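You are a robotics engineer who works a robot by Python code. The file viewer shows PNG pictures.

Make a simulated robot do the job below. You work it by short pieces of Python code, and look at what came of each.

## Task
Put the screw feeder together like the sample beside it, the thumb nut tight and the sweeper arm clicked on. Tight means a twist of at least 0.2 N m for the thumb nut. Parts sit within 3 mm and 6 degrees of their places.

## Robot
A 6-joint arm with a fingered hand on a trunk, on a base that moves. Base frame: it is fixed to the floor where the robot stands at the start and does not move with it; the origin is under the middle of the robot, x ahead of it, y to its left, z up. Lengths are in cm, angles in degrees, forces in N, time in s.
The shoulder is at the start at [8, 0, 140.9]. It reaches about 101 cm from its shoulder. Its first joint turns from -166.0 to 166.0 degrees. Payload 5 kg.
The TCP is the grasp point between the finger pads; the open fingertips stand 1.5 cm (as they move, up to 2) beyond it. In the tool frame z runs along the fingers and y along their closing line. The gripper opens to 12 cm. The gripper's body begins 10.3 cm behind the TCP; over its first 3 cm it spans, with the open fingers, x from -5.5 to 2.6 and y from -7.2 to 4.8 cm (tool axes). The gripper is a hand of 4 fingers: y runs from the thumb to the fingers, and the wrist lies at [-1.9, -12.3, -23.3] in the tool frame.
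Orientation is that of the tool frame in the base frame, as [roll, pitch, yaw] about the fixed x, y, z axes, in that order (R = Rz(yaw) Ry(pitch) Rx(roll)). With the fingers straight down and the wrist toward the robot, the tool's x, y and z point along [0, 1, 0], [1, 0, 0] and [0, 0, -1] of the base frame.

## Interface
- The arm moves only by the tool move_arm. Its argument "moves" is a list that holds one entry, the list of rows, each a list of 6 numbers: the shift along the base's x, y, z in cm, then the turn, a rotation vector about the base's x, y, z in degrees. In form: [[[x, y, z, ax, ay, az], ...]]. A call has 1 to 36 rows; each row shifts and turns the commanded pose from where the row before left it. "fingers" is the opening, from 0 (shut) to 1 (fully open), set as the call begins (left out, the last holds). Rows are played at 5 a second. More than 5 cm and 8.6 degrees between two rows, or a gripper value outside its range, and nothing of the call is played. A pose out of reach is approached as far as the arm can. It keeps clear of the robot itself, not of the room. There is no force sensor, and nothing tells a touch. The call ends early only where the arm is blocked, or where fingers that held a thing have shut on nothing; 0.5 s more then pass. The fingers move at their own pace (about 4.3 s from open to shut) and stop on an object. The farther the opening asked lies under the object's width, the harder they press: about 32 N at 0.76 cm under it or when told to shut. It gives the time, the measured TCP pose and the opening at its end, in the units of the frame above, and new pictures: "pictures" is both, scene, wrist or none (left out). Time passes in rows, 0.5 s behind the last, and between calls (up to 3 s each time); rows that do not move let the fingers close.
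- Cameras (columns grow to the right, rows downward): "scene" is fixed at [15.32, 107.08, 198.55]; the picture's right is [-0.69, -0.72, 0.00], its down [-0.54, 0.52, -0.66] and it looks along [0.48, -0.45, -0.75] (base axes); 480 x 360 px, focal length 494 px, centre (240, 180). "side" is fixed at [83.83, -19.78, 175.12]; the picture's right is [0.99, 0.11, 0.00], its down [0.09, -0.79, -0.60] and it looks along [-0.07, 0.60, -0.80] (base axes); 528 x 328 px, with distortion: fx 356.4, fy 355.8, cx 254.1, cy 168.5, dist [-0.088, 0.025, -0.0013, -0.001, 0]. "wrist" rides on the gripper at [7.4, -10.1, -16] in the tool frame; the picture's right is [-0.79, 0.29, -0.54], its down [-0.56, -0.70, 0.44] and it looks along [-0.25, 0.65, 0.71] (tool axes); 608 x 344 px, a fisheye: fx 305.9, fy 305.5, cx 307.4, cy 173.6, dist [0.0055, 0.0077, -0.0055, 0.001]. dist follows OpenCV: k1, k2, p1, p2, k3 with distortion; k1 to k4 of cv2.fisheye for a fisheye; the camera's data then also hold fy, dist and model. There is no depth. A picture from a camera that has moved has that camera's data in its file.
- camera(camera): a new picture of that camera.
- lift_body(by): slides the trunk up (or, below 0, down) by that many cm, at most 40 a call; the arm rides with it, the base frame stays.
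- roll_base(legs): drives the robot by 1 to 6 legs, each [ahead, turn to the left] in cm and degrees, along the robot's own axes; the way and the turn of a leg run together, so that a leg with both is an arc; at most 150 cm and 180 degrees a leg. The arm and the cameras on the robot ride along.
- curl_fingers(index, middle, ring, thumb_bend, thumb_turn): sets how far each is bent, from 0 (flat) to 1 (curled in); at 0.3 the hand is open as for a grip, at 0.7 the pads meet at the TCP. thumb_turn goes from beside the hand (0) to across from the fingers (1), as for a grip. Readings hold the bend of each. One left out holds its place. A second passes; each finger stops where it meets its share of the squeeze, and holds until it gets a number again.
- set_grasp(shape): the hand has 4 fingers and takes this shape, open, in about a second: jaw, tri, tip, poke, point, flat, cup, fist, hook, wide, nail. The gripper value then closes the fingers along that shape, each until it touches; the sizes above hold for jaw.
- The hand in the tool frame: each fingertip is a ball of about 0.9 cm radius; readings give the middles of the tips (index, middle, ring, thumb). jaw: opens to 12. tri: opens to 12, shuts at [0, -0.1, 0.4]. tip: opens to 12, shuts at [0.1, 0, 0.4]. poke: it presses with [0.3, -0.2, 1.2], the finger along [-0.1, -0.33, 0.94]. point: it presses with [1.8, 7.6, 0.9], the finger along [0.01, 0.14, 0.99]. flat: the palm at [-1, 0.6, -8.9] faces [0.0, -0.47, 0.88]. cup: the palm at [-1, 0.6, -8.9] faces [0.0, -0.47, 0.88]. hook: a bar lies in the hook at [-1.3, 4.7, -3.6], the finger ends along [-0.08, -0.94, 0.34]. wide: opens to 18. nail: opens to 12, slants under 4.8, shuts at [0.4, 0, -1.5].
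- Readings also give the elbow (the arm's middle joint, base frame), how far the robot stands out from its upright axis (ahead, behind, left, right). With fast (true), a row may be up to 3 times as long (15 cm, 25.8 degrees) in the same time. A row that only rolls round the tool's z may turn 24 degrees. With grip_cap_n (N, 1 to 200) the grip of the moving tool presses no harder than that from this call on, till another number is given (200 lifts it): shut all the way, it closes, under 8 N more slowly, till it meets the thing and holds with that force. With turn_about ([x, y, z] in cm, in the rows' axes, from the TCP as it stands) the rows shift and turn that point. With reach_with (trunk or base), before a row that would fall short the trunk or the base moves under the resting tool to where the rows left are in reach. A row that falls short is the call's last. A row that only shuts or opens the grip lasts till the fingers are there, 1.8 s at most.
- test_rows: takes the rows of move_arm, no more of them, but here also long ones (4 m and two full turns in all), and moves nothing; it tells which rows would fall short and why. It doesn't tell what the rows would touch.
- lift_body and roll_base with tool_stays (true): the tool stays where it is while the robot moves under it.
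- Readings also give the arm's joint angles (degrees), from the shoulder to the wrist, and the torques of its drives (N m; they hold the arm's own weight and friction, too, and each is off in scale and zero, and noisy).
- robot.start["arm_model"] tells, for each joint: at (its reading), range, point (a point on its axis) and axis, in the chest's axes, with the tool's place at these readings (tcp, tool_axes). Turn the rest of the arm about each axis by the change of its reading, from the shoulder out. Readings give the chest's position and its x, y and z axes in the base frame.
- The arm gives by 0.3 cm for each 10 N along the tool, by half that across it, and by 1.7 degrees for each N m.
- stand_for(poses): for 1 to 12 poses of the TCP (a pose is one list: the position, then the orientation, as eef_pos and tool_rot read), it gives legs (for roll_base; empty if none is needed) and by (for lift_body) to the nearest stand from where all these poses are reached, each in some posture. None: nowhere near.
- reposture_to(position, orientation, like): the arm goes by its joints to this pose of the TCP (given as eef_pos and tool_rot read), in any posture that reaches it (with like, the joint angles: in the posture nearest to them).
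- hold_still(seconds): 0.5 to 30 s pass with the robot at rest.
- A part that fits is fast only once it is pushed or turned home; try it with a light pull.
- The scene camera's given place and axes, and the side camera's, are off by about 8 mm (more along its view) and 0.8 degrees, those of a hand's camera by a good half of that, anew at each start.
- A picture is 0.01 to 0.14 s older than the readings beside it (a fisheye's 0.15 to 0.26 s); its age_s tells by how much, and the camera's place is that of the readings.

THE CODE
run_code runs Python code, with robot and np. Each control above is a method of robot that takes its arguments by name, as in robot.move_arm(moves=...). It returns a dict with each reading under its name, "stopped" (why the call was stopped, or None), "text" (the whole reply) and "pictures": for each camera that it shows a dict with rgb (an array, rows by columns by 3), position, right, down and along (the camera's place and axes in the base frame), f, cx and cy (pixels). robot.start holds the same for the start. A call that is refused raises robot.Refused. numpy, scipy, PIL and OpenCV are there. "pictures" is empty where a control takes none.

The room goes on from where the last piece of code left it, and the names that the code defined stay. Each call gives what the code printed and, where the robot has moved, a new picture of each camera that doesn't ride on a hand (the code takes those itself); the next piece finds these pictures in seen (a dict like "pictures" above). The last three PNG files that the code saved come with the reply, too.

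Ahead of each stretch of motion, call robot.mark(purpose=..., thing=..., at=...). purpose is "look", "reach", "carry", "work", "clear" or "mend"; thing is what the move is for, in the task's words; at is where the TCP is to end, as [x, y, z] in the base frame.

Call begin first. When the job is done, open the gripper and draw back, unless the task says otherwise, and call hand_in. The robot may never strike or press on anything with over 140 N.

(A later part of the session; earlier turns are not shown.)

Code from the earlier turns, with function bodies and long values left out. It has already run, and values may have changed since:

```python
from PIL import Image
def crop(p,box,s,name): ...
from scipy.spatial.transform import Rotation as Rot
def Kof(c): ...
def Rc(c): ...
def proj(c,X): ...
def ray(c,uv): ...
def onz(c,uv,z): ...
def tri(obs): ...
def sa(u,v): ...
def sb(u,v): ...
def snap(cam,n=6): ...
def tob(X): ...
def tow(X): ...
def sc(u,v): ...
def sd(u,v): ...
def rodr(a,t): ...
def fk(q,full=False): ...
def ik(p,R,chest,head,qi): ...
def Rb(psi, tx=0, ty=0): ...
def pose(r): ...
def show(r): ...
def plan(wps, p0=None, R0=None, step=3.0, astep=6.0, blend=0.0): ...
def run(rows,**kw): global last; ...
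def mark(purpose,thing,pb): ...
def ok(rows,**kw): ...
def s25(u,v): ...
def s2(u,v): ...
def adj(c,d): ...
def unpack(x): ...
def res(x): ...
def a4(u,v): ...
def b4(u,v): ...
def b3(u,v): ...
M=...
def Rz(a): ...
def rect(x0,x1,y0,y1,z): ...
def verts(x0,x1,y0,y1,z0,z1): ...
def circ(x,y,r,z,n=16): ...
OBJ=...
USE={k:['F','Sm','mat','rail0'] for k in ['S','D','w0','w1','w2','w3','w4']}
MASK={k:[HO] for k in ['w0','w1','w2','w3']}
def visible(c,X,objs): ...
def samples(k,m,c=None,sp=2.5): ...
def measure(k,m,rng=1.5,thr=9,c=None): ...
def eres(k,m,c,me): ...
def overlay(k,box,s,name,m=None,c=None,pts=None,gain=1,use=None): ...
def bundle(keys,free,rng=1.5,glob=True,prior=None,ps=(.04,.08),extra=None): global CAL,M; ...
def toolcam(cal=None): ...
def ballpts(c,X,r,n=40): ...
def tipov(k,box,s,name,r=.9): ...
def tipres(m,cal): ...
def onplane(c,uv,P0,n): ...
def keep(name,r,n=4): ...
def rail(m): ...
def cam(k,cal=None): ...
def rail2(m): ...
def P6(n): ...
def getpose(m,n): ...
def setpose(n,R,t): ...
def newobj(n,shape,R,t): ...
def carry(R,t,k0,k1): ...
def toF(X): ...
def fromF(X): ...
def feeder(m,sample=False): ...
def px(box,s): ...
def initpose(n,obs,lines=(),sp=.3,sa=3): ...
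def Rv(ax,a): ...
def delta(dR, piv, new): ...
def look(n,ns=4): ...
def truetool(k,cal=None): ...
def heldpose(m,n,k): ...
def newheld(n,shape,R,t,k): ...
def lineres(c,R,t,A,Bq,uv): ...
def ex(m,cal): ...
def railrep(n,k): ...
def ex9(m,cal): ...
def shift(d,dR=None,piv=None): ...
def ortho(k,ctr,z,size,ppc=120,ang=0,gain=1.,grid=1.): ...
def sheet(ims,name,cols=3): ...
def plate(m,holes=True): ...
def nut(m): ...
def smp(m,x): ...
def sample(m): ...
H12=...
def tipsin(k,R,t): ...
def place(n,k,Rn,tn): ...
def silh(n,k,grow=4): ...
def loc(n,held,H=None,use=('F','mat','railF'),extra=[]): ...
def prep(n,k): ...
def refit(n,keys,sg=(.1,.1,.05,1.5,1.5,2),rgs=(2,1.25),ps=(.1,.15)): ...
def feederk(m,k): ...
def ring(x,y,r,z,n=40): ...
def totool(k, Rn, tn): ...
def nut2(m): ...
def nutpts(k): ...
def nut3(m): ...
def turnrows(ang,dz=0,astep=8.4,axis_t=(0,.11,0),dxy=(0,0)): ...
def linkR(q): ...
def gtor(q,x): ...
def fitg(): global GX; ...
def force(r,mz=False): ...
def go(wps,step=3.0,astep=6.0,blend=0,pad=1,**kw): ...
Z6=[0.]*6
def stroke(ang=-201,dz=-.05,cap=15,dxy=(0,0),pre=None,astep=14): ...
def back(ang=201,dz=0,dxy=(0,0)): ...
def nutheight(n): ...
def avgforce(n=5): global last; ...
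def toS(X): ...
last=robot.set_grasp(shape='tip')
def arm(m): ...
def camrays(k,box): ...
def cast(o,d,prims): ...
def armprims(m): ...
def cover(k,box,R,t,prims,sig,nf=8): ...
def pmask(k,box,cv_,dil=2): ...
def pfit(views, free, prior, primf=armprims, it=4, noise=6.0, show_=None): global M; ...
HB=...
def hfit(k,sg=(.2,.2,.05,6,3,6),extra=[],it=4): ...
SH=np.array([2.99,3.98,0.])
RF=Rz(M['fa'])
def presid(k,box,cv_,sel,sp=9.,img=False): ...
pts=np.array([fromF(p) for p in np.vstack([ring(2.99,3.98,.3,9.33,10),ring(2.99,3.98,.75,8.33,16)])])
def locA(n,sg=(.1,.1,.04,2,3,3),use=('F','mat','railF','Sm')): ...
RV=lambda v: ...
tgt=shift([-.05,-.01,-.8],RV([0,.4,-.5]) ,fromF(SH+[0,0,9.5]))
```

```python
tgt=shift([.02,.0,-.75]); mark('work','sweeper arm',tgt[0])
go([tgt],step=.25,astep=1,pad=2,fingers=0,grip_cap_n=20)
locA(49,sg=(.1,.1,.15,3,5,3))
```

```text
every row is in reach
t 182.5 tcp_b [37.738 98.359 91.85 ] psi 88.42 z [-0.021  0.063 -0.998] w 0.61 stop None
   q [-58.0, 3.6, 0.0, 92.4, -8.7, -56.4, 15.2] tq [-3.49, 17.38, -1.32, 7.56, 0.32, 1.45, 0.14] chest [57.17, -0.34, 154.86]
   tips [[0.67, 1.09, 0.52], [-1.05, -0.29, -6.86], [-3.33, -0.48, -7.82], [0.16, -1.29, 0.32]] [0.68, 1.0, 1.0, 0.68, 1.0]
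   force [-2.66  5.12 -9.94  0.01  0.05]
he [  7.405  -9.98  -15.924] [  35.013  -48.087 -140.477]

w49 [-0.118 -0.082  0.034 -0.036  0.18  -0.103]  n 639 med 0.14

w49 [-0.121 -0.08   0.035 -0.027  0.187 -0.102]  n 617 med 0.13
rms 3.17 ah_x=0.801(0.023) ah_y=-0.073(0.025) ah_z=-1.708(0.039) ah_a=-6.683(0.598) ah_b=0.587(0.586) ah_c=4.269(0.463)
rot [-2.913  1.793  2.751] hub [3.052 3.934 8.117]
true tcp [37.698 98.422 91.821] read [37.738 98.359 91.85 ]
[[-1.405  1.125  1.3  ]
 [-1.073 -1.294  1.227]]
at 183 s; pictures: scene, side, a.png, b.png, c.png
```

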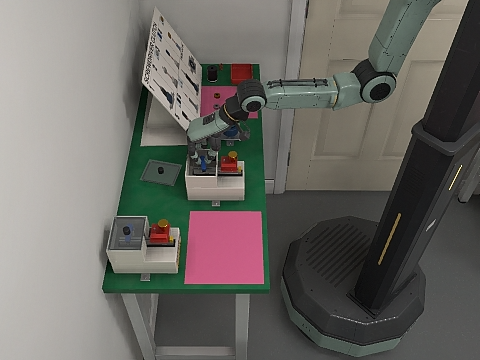

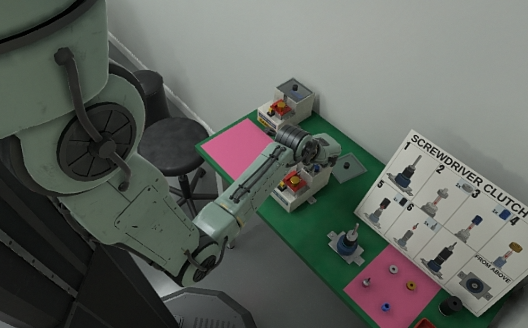

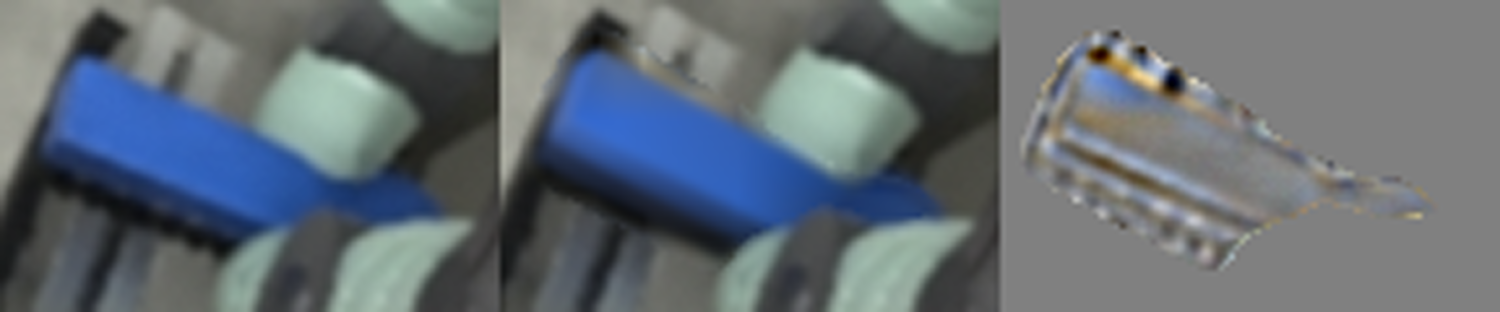

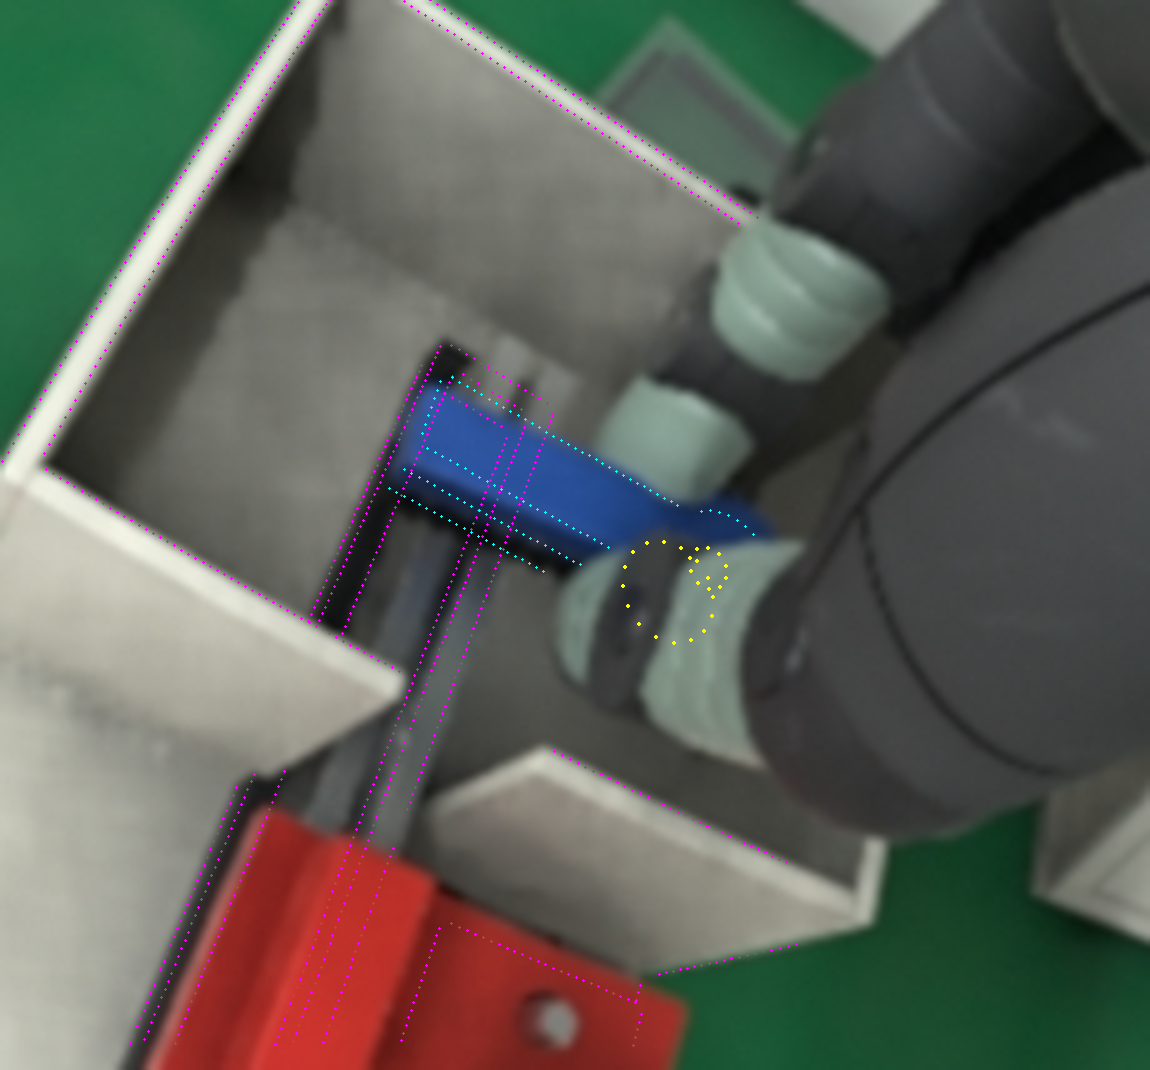

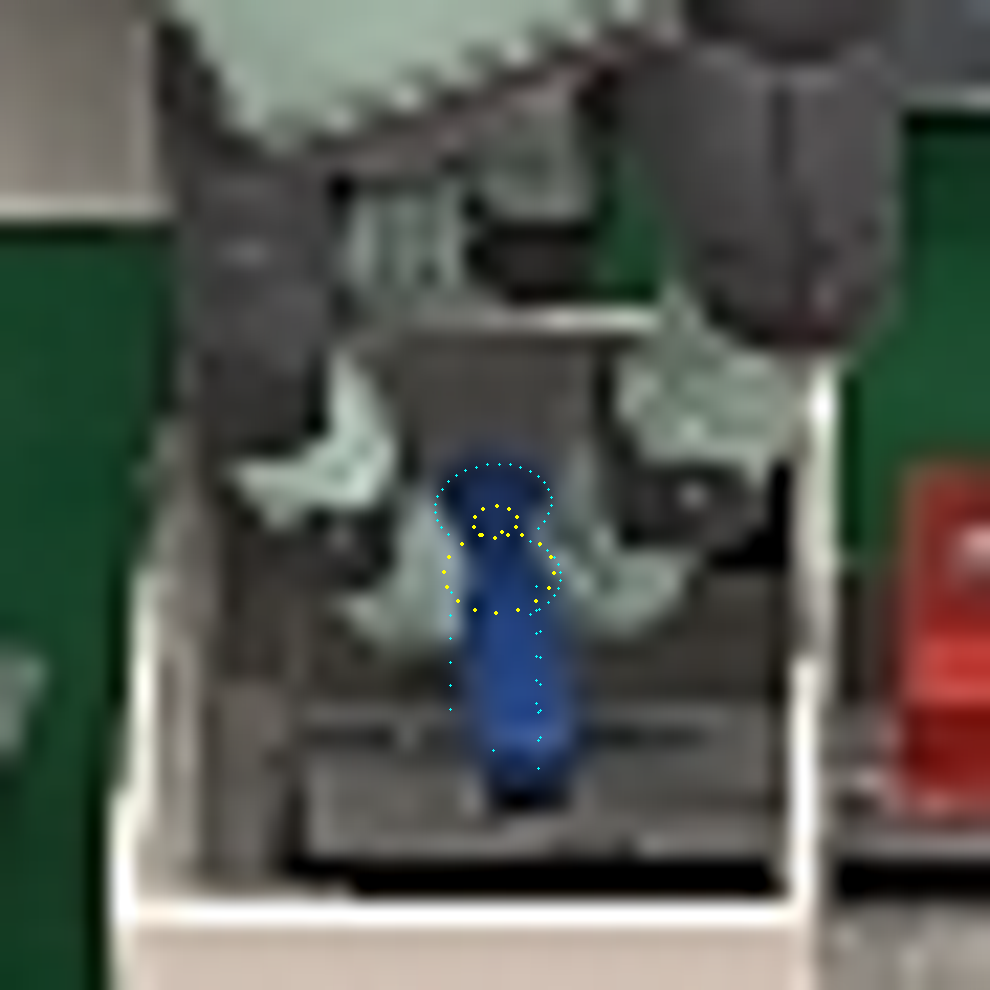

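```python
f5=px((170,130,400,344),5)
HC=np.array([f5(*p) for p in [(900,860),(750,780),(590,720),(545,640),(560,575),(610,535),(670,525),(705,535),(790,532),(830,480),(790,430),(750,480),(720,483),(690,497),(650,488),(590,450),(610,390),(720,230),(830,80)]]+[(400,84),(440,88),(608,150),(608,344),(330,344)])
MASK['w49']=[HC]
OBJ['af_']=lambda m,k:(RF@getpose(m,'af_')[0],fromF(getpose(m,'af_')[1]))+arm(m)
def afit(k,z=8.45,yaw=7.,sg=(.04,.04,.3,1.5,1.5,6),box=(238,196,336,258),extra=[]):
    M.update(af_x=2.99,af_y=3.98,af_z=z,af_a=0.,af_b=0.,af_c=yaw)
    pfit([(k,box,OBJ['af_'],'sgw')]+extra,P6('af_'),{a_:(M[a_],s_) for a_,s_ in zip(P6('af_'),sg)},show_='a.png',it=6)
afit('w49'); afit('w49',sg=(.003,.003,.3,.1,.1,6))
print(tipsin('w49',*OBJ['af_'](M,0)[:2]))
overlay('S49',(180,135,225,180),22,'c.png',use=['af_'],gain=1.3)
```

```text
rms 1.87 af_x=2.959(0.015) af_y=3.936(0.020) af_z=8.470(0.031) af_a=0.473(0.461) af_b=-0.481(0.429) af_c=6.729(0.291)
rms 1.88 af_x=2.988(0.003) af_y=3.980(0.003) af_z=8.359(0.016) af_a=0.011(0.098) af_b=-0.064(0.093) af_c=6.703(0.169)
true tcp [37.698 98.422 91.821] read [37.738 98.359 91.85 ]
[[-1.217  1.227  1.046]
 [ 0.36  -0.87   8.288]
 [ 2.598 -1.449  9.189]
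 [-1.055 -1.209  1.084]]
at 183 s; pictures: a.png, c.png
```

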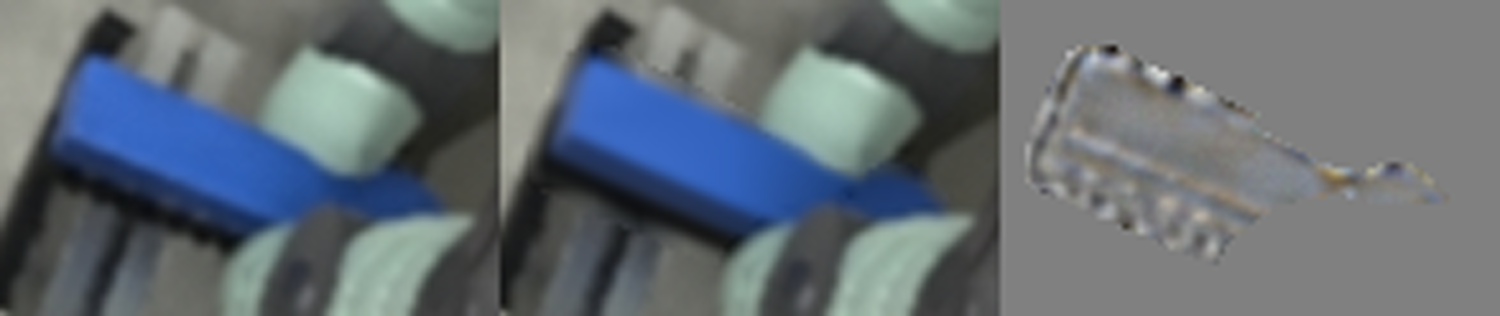

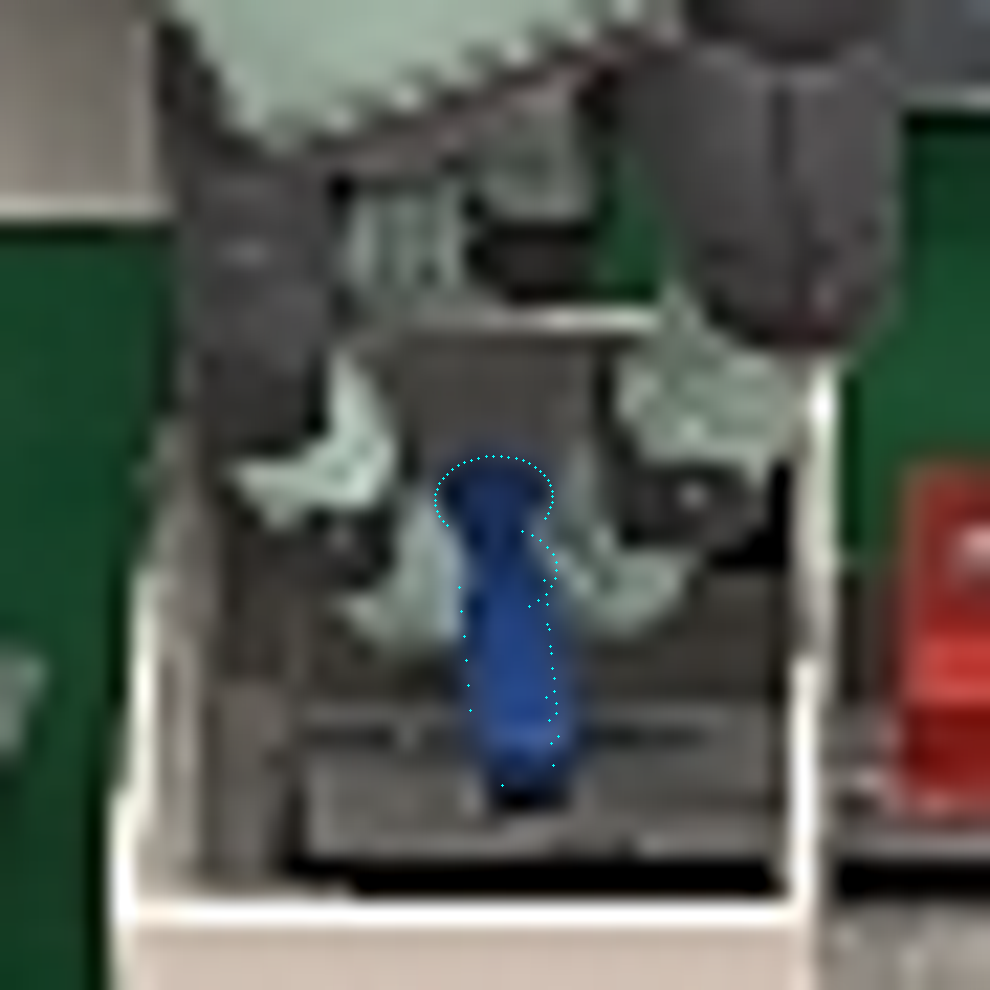

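```python
PV=fromF(SH+[0,0,9.3])
tgt=shift([.0,-.04,.05],Rz(-6.7),PV); mark('work','sweeper arm',tgt[0])
go([tgt],step=.25,astep=2.5,pad=2)
def locF(n,z=8.4,yaw=0.,H=None,use=('F','mat','railF','Sm')):
    H=HC if H is None else H
    look(n); k='w%s'%n; M.update(af_z=z,af_c=yaw); MASK[k]=[H12,H,silh('af_',k,9)]; USE[k]=list(use)
    for rg in (2.5,1.25): bundle([k],[],rg,glob=False,ps=(.15,.3))
    MASK[k]=[H]; afit(k,z,yaw); afit(k,z,M['af_c'],sg=(.003,.003,.3,.1,.1,6))
    print(tipsin(k,*OBJ['af_'](M,0)[:2])[[0,3]])
    overlay(k,(170,130,400,344),5,'b.png',gain=1.3,use=['af_'])
    overlay('S%s'%n,(180,135,225,180),22,'c.png',use=['af_'],gain=1.3)
locF(50,yaw=2.5)
```

```text
every row is in reach
t 184.0 tcp_b [37.737 98.331 91.85 ] psi 82.02 z [-0.014  0.062 -0.998] w 0.62 stop None
   q [-60.1, 3.9, 0.0, 92.2, -14.8, -58.4, 25.0] tq [-3.78, 18.42, -1.57, 7.76, 0.21, 1.36, 0.16] chest [57.18, -0.31, 154.85]
   tips [[0.67, 1.09, 0.52], [-1.05, -0.29, -6.86], [-3.33, -0.48, -7.82], [0.16, -1.29, 0.32]] [0.69, 1.0, 1.0, 0.68, 1.0]
   force [-2.4   4.13 -8.6  -0.    0.05]
he [  7.406  -9.998 -15.917] [  34.799  -47.99  -140.555]

w50 [-0.104 -0.079  0.016 -0.018  0.226 -0.045]  n 614 med 0.17

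w50 [-0.115 -0.075  0.017 -0.004  0.249 -0.036]  n 574 med 0.12
rms 2.45 af_x=3.056(0.018) af_y=4.000(0.019) af_z=8.270(0.033) af_a=0.544(0.569) af_b=0.310(0.495) af_c=4.548(0.341)
rms 1.77 af_x=2.989(0.003) af_y=3.981(0.003) af_z=8.395(0.017) af_a=-0.019(0.098) af_b=-0.031(0.095) af_c=7.164(0.165)
true tcp [37.704 98.384 91.833] read [37.737 98.331 91.85 ]
[[-1.069  1.245  1.019]
 [-1.201 -1.194  1.061]]
at 184 s; pictures: scene, side, a.png, b.png, c.png
```

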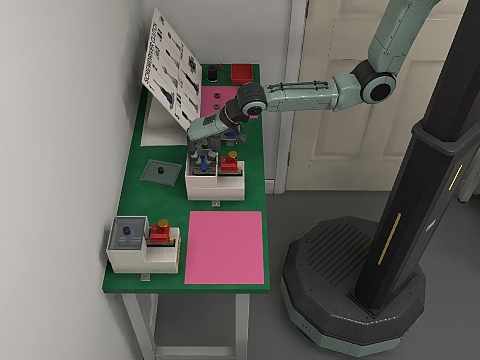

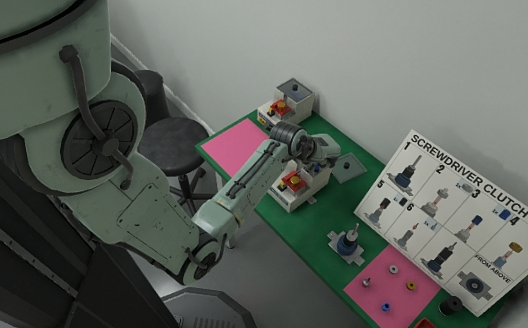

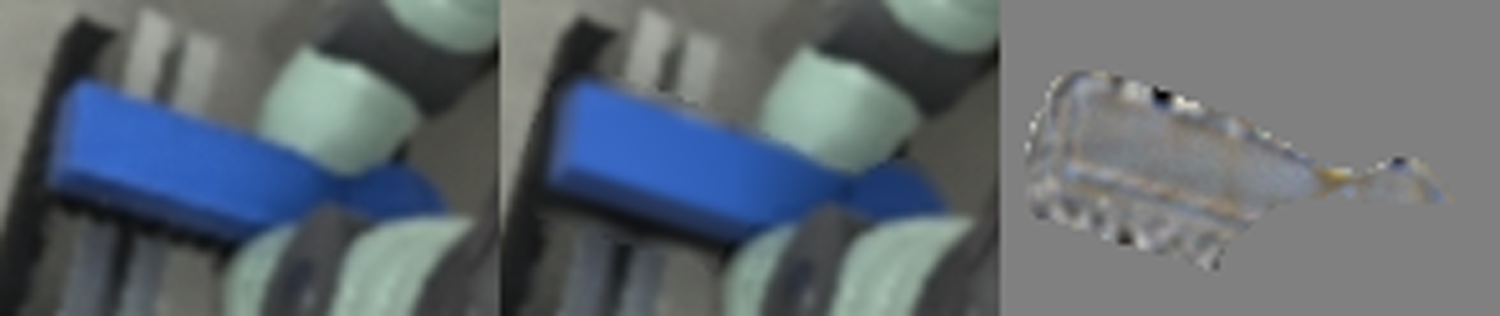

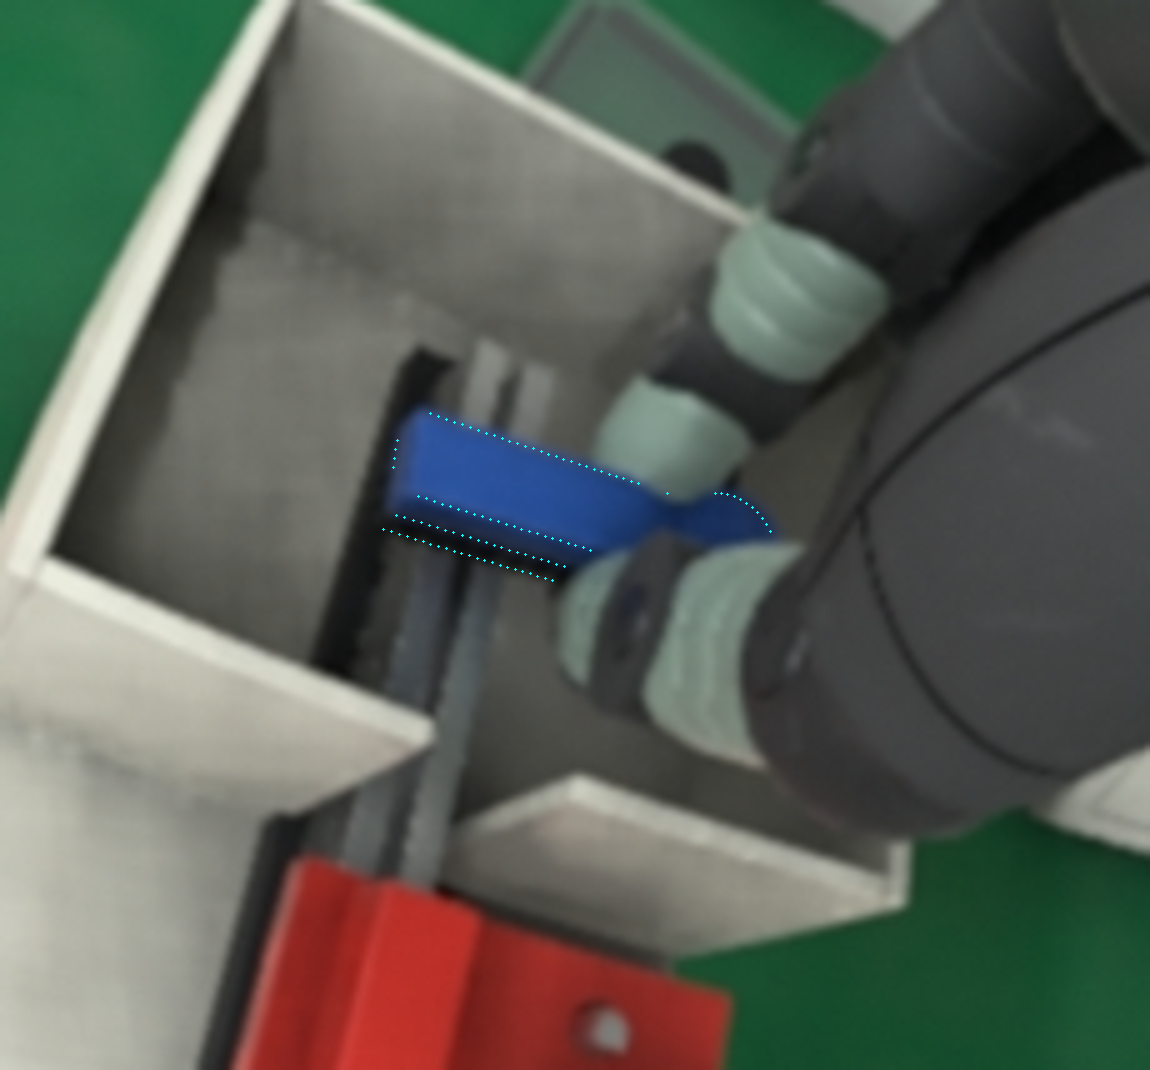

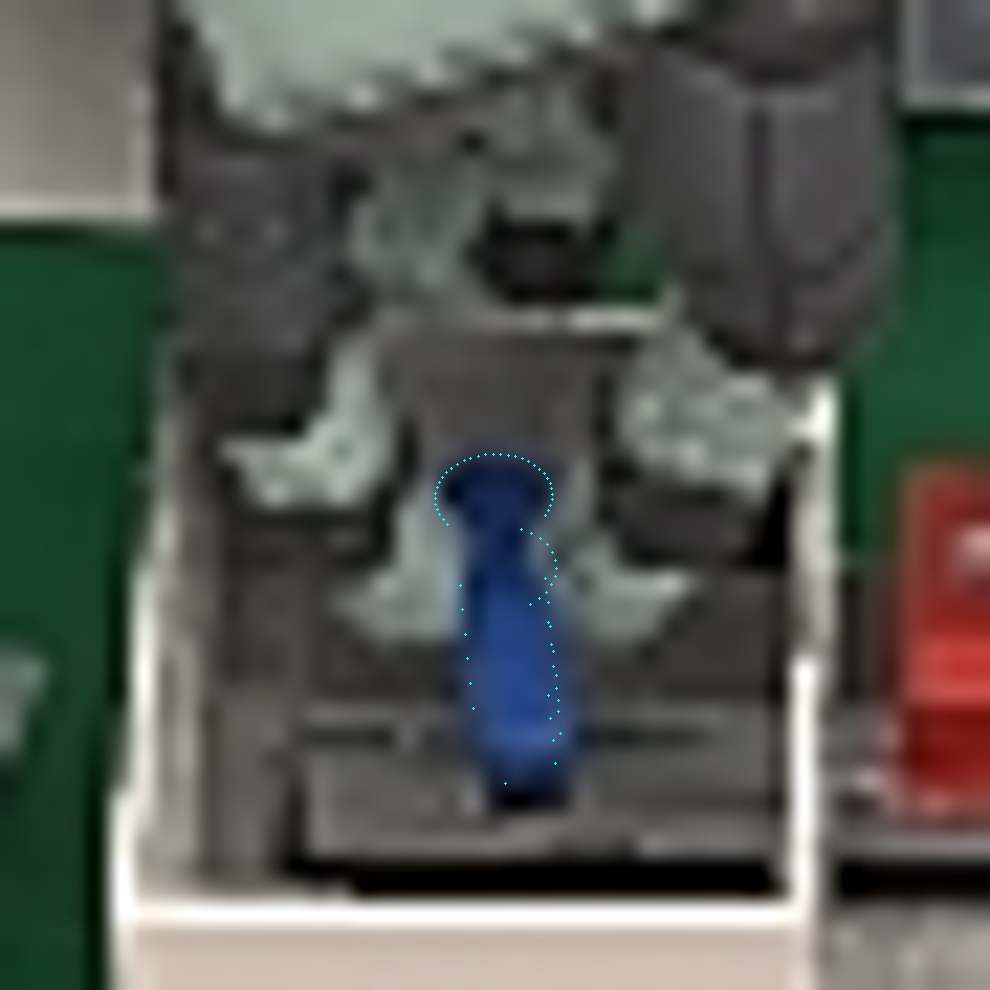

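```python
tgt=shift([.0,0,.55]); mark('work','sweeper arm',tgt[0])
go([tgt],step=.25,astep=2.5,pad=2)
locF(51,yaw=6)
```

```text
every row is in reach
t 185.5 tcp_b [37.781 98.4   92.   ] psi 82.04 z [-0.012  0.056 -0.998] w 0.57 stop None
   q [-60.0, 4.0, 0.0, 92.5, -14.7, -58.8, 24.7] tq [-3.59, 22.93, -1.19, 12.31, 0.2, 2.44, 0.34] chest [57.23, -0.17, 154.89]
   tips [[0.67, 1.09, 0.52], [-1.05, -0.29, -6.86], [-3.33, -0.48, -7.82], [0.19, -1.44, 0.42]] [0.68, 1.0, 1.0, 0.68, 1.0]
   force [-2.88  3.01  1.18 -0.07  0.05]
he [  7.385 -10.115 -15.951] [  34.967  -48.093 -140.491]

w51 [-0.145  0.019  0.026  0.061  0.157 -0.044]  n 669 med 0.17

w51 [-0.161  0.023  0.026  0.076  0.188 -0.04 ]  n 600 med 0.13
rms 1.71 af_x=3.023(0.018) af_y=3.973(0.016) af_z=8.398(0.026) af_a=0.126(0.507) af_b=-0.962(0.433) af_c=6.592(0.287)
rms 1.72 af_x=2.990(0.003) af_y=3.980(0.003) af_z=8.400(0.015) af_a=0.018(0.097) af_b=-0.040(0.094) af_c=7.235(0.152)
true tcp [37.74  98.375 91.917] read [37.781 98.4   92.   ]
[[-1.034  1.232  1.092]
 [-1.234 -1.337  1.04 ]]
at 186 s; pictures: scene, side, a.png, b.png, c.png
```

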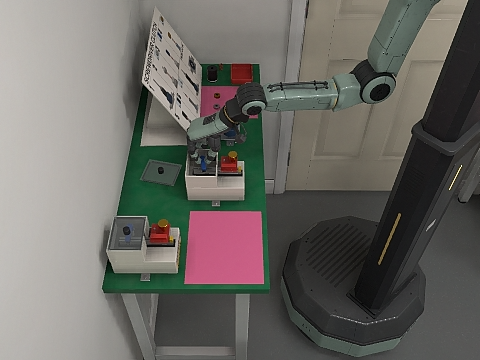

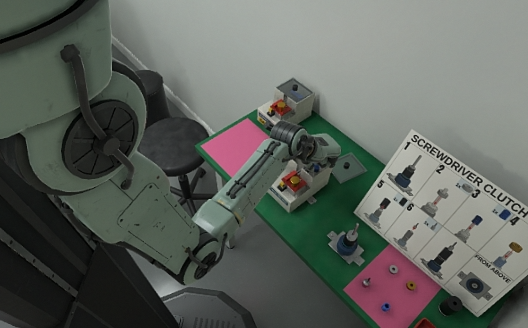

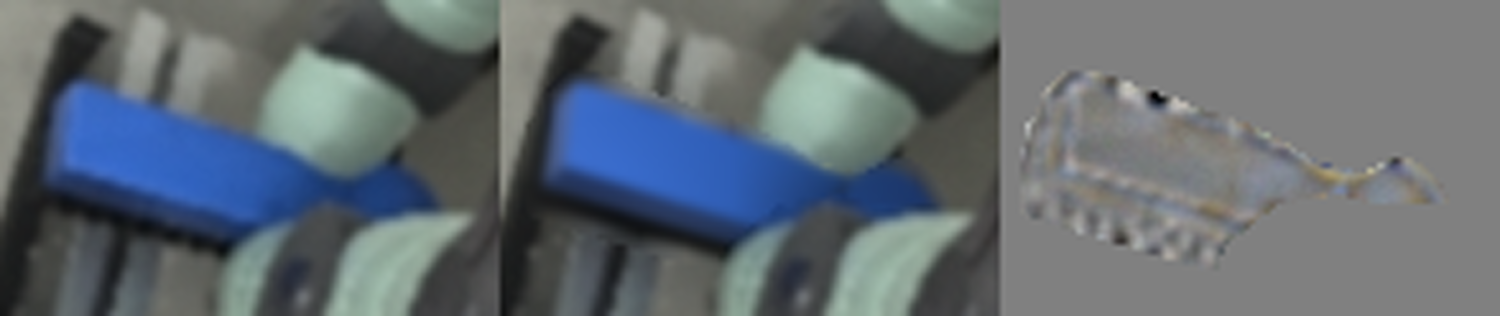

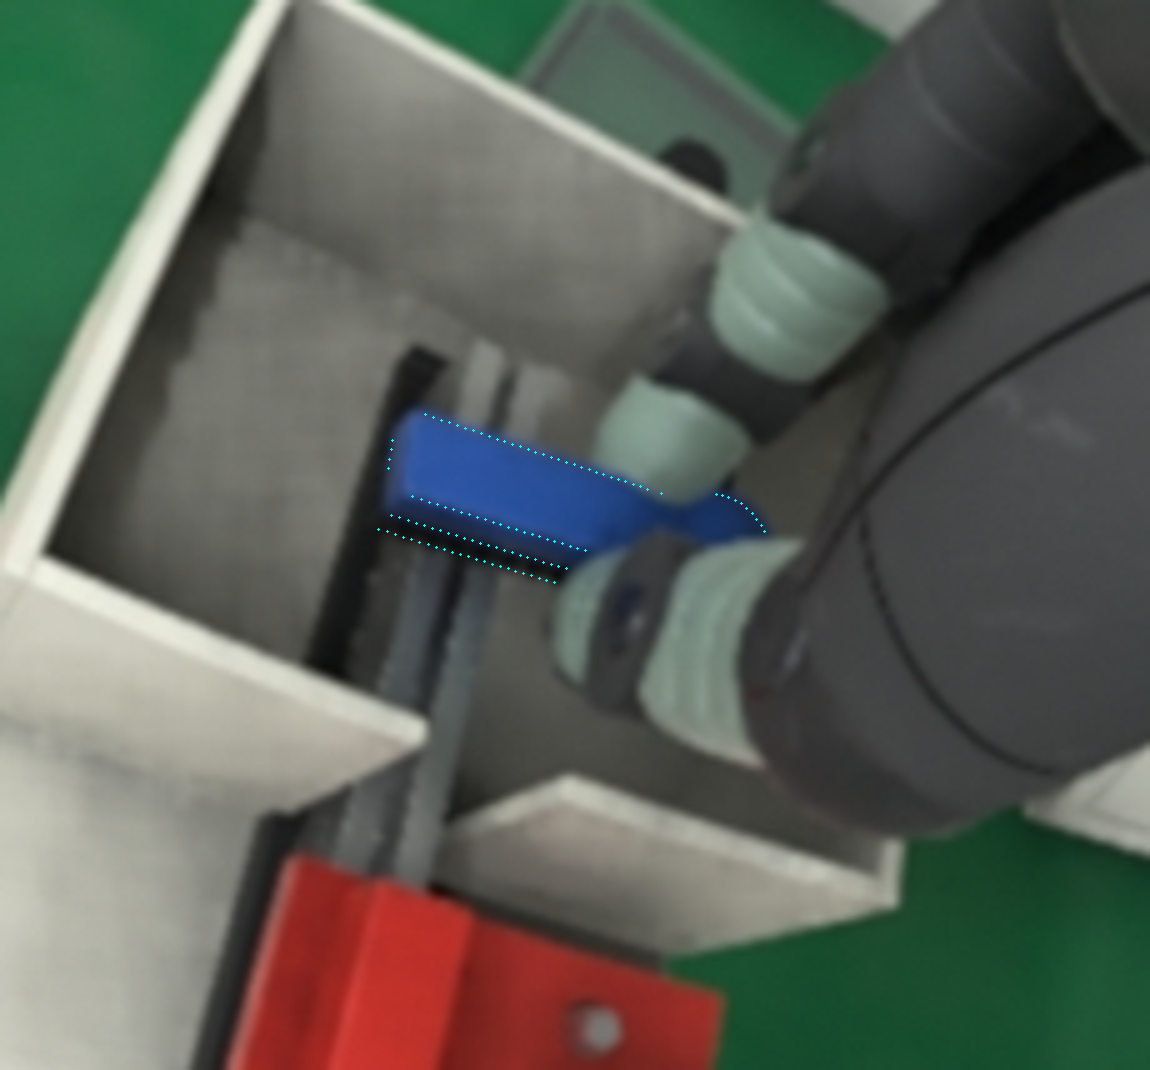

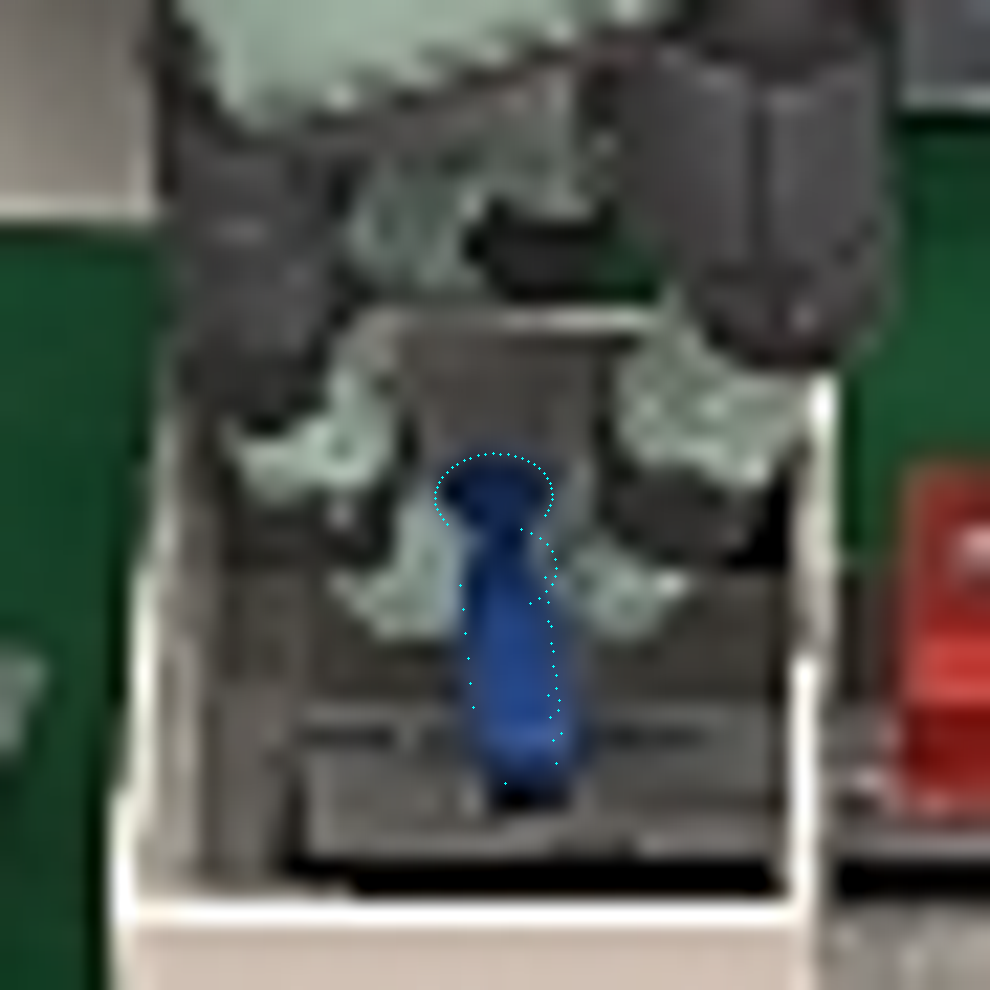

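```python
tgt=shift([.03,.14,.25]); mark('work','sweeper arm',tgt[0])
go([tgt],step=.25,astep=2.5,pad=2)
locF(52,yaw=5.5)
```

```text
every row is in reach
t 186.8 tcp_b [37.81  98.428 92.04 ] psi 82.04 z [-0.012  0.054 -0.998] w 0.56 stop None
   q [-59.9, 4.1, 0.0, 92.5, -14.5, -59.1, 24.5] tq [-3.03, 25.73, -1.37, 13.89, -0.12, 3.07, 0.47] chest [57.23, -0.14, 154.89]
   tips [[0.67, 1.09, 0.52], [-1.05, -0.29, -6.86], [-3.33, -0.48, -7.82], [0.19, -1.44, 0.42]] [0.69, 1.0, 1.0, 0.68, 1.0]
   force [-2.27  4.68  3.91 -0.18  0.05]
he [  7.286 -10.078 -16.002] [  34.75   -48.071 -140.479]

w52 [-0.17   0.013  0.038  0.023  0.199 -0.151]  n 677 med 0.16

w52 [-0.186  0.016  0.038  0.036  0.228 -0.148]  n 602 med 0.13
rms 1.73 af_x=2.993(0.018) af_y=3.939(0.016) af_z=8.440(0.022) af_a=-0.278(0.508) af_b=-0.563(0.450) af_c=6.682(0.282)
rms 1.74 af_x=2.990(0.003) af_y=3.979(0.003) af_z=8.381(0.015) af_a=0.006(0.098) af_b=-0.014(0.093) af_c=6.987(0.139)
true tcp [37.786 98.409 91.952] read [37.81  98.428 92.04 ]
[[-0.991  1.255  1.141]
 [-1.177 -1.315  1.096]]
at 187 s; pictures: scene, side, a.png, b.png, c.png
```

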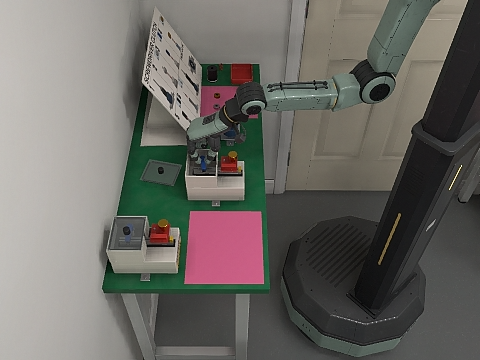

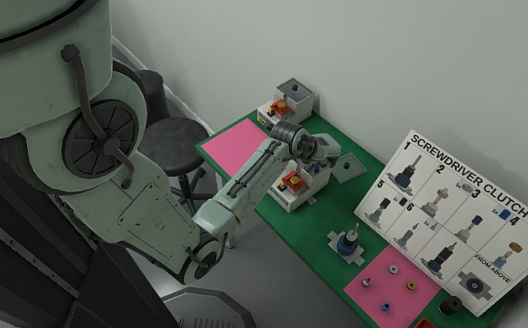

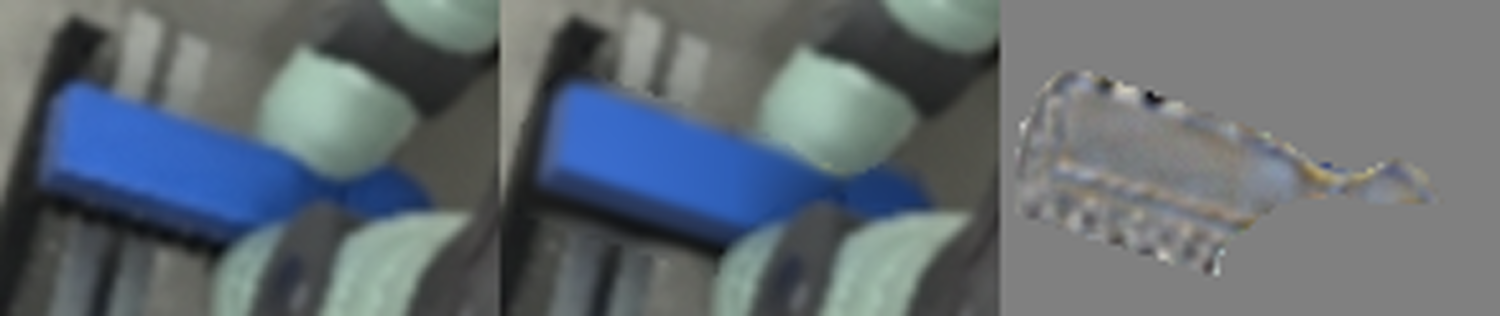

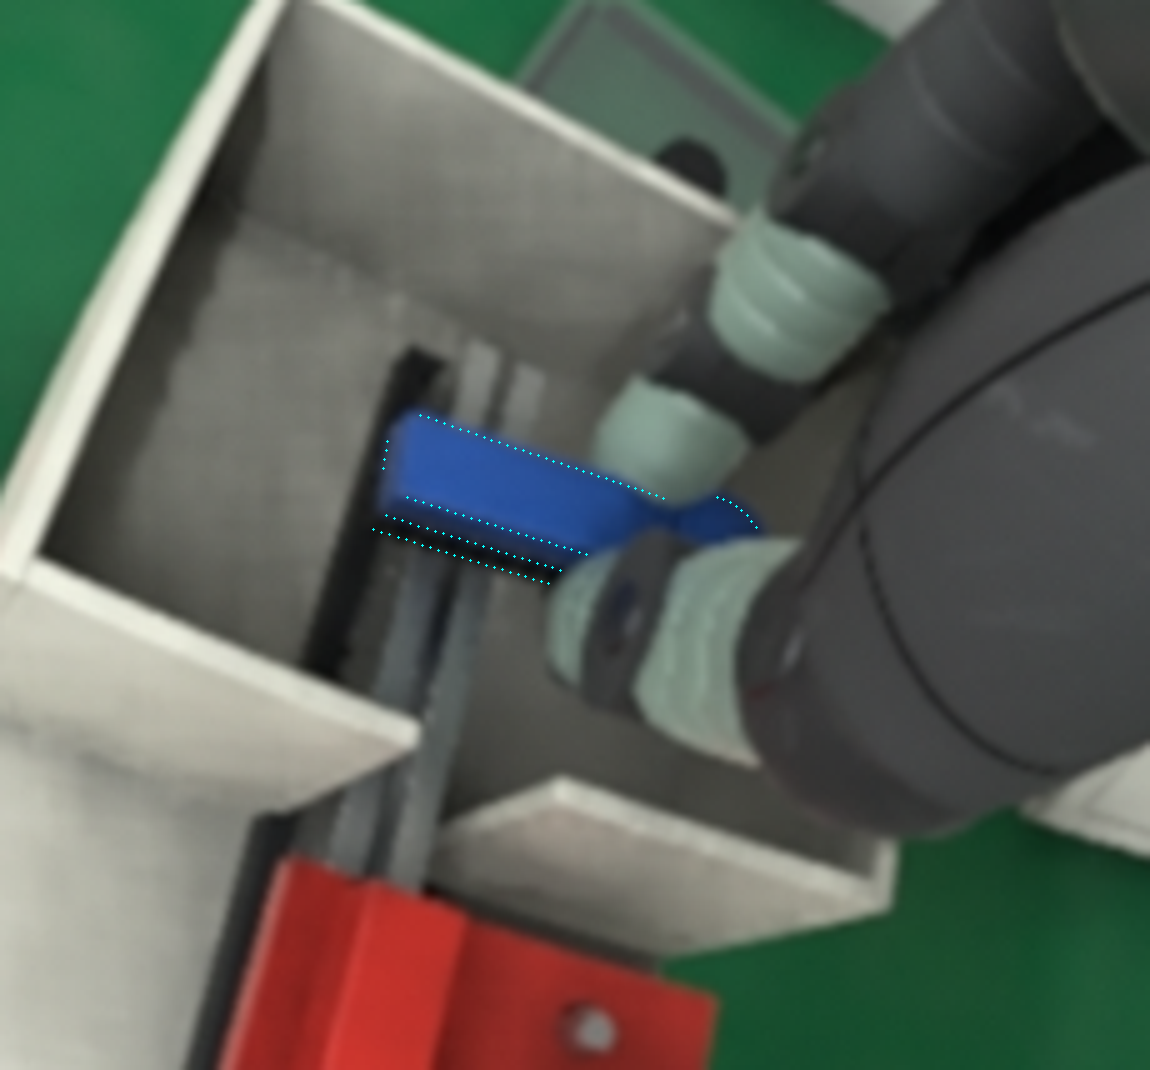

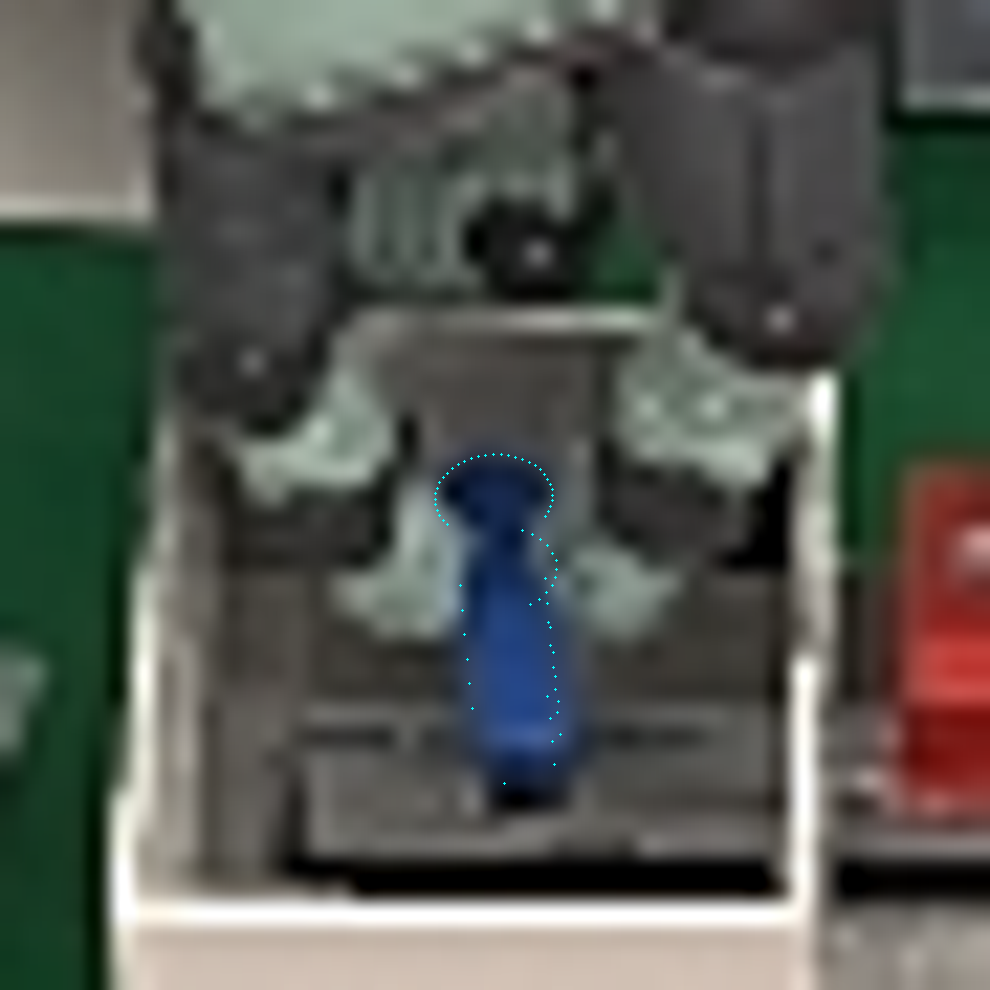

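```python
RS=Rz(M['sa']); tS=np.array([M['su'],M['sv'],M['tz']])
OBJ['as_']=lambda m,k:(RS@getpose(m,'as_')[0],tS+RS@getpose(m,'as_')[1])+arm(m)
M.update(as_x=2.99,as_y=3.98,as_z=8.35,as_a=0.,as_b=0.,as_c=0.)
ims=[]
for k in ('w1','w2','w12','w13','w15','w3','S43','D43'):
    q=proj(cam(k),tS+[1,4,9.3])[0]; print(k,q,np.linalg.norm(cam(k)['position']-tS-[1,4,9.3]))
    hw=40 if k[0]=='w' else 20
    bx=(int(q[0])-hw,int(q[1])-hw,int(q[0])+hw,int(q[1])+hw)
    old=MASK.get(k); MASK[k]=[]
    overlay(k,bx,200/hw,'t.png',use=['as_'],gain=1.4); ims.append(np.array(Image.open('t.png')))
    if old is not None: MASK[k]=old
import os; os.remove('t.png'); sheet(ims,'a.png',4)
```

```text
w1 [103.879 244.416] 40.24285621301461
w2 [ 91.327 237.462] 39.78257963726111
w12 [28.264 66.856] 16.728591313924273
w13 [23.12 13.6 ] 14.914956552383828
w15 [19.812 53.102] 16.05212755261433
w3 [-1.196 27.104] 46.84700474683249
S43 [128.404 232.927] 133.62426166495004
D43 [295.806  94.796] 128.15690406164475
at 187 s; pictures: a.png
```

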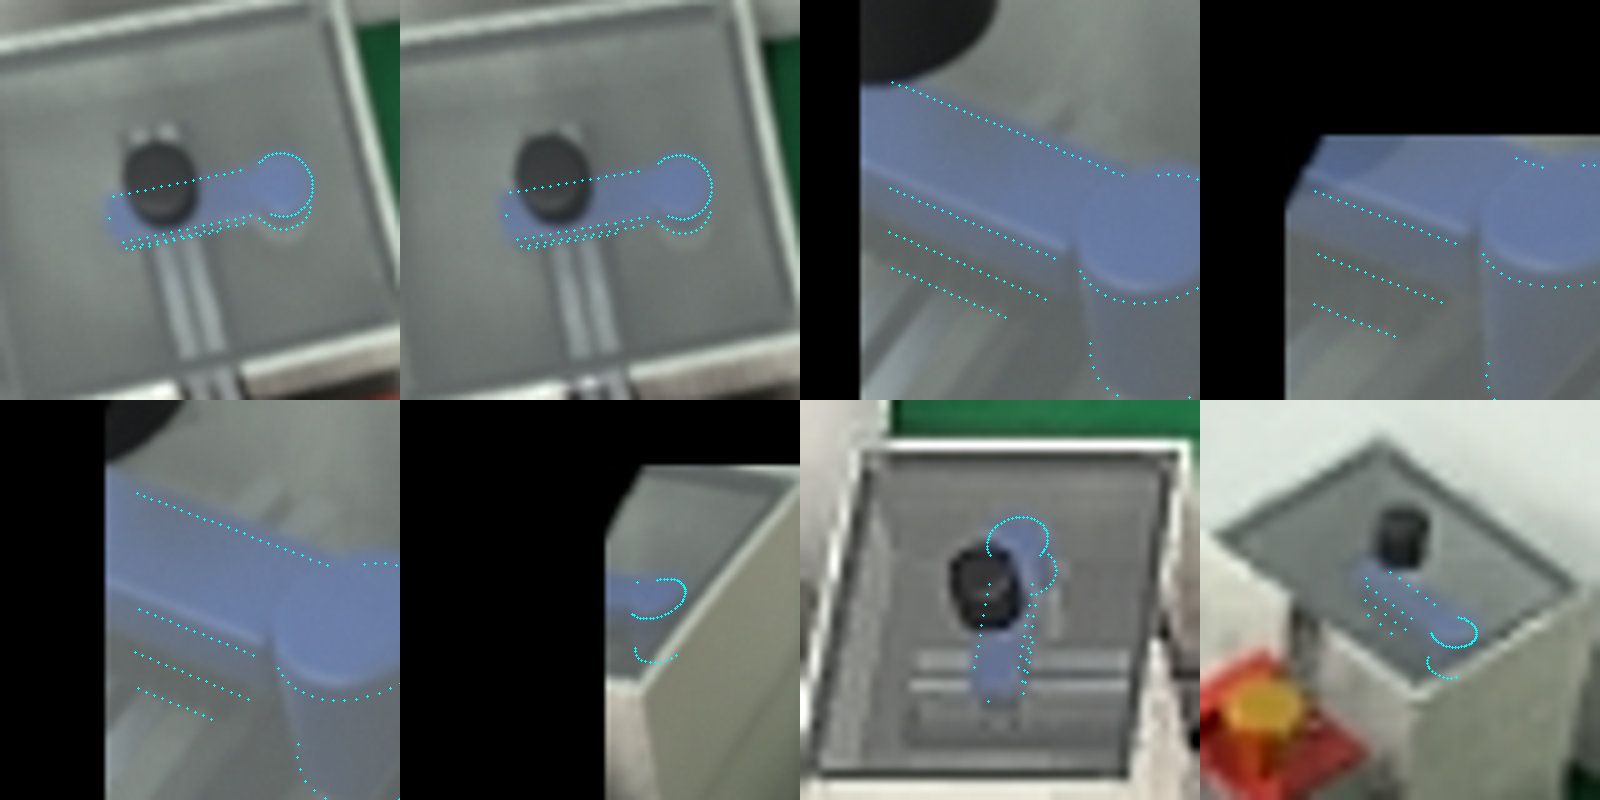

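```python
a_=shift([0,-.15,-.3]); b_=shift([-2.5,-.3,-.34]); c_=shift([-2.58,.03,-.34]); mark('mend','sweeper arm',[35.07,98.72,91.89])
rows=plan([a_],step=.3)+plan([b_,c_],p0=tow(a_[0]),R0=a_[1],step=.6)+[Z6,Z6]
assert ok(rows); run(rows,fingers=0.12); print(force(last,True))
look(53); k='w53'; MASK[k]=[H12,HC,silh('af_',k,12)]; USE[k]=['F','mat','railF','Sm']
for rg in (2.5,1.25): bundle([k],[],rg,glob=False,ps=(.15,.3))
MASK[k]=[]; print(tipsin(k,*OBJ['af_'](M,0)[:2])[[0,3]])
overlay(k,(170,130,400,344),5,'b.png',gain=1.3,use=['af_'])
overlay('S53',(180,135,225,180),22,'c.png',use=['af_'],gain=1.3)
overlay('D53',(283,138,338,185),20,'a.png',use=['af_'],gain=1.5)
```

```text
every row is in reach
t 190.7 tcp_b [35.323 98.507 92.   ] psi 81.93 z [-0.013  0.06  -0.998] w 1.44 stop None
   q [-63.5, 5.1, 0.0, 91.0, -17.1, -59.4, 28.9] tq [-3.34, 23.15, -1.19, 12.14, -0.02, 2.37, 0.27] chest [57.22, -0.17, 154.89]
   tips [[0.69, 1.57, 0.52], [-1.05, -0.29, -6.86], [-3.33, -0.48, -7.82], [0.08, -2.02, 0.4]] [0.66, 1.0, 1.0, 0.65, 1.0]
[-2.46  3.04  0.81 -0.01  0.05]
he [  7.522  -9.942 -16.025] [  34.748  -48.015 -140.694]

w53 [-0.162 -0.07   0.065  0.005 -0.026 -0.029]  n 444 med 0.13

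w53 [-0.244 -0.061  0.07   0.074  0.117 -0.056]  n 504 med 0.09
true tcp [35.131 98.596 91.88 ] read [35.323 98.507 92.   ]
[[-3.496  2.235  1.107]
 [-3.838 -1.39   1.002]]
at 191 s; pictures: scene, side, b.png, c.png, a.png
```

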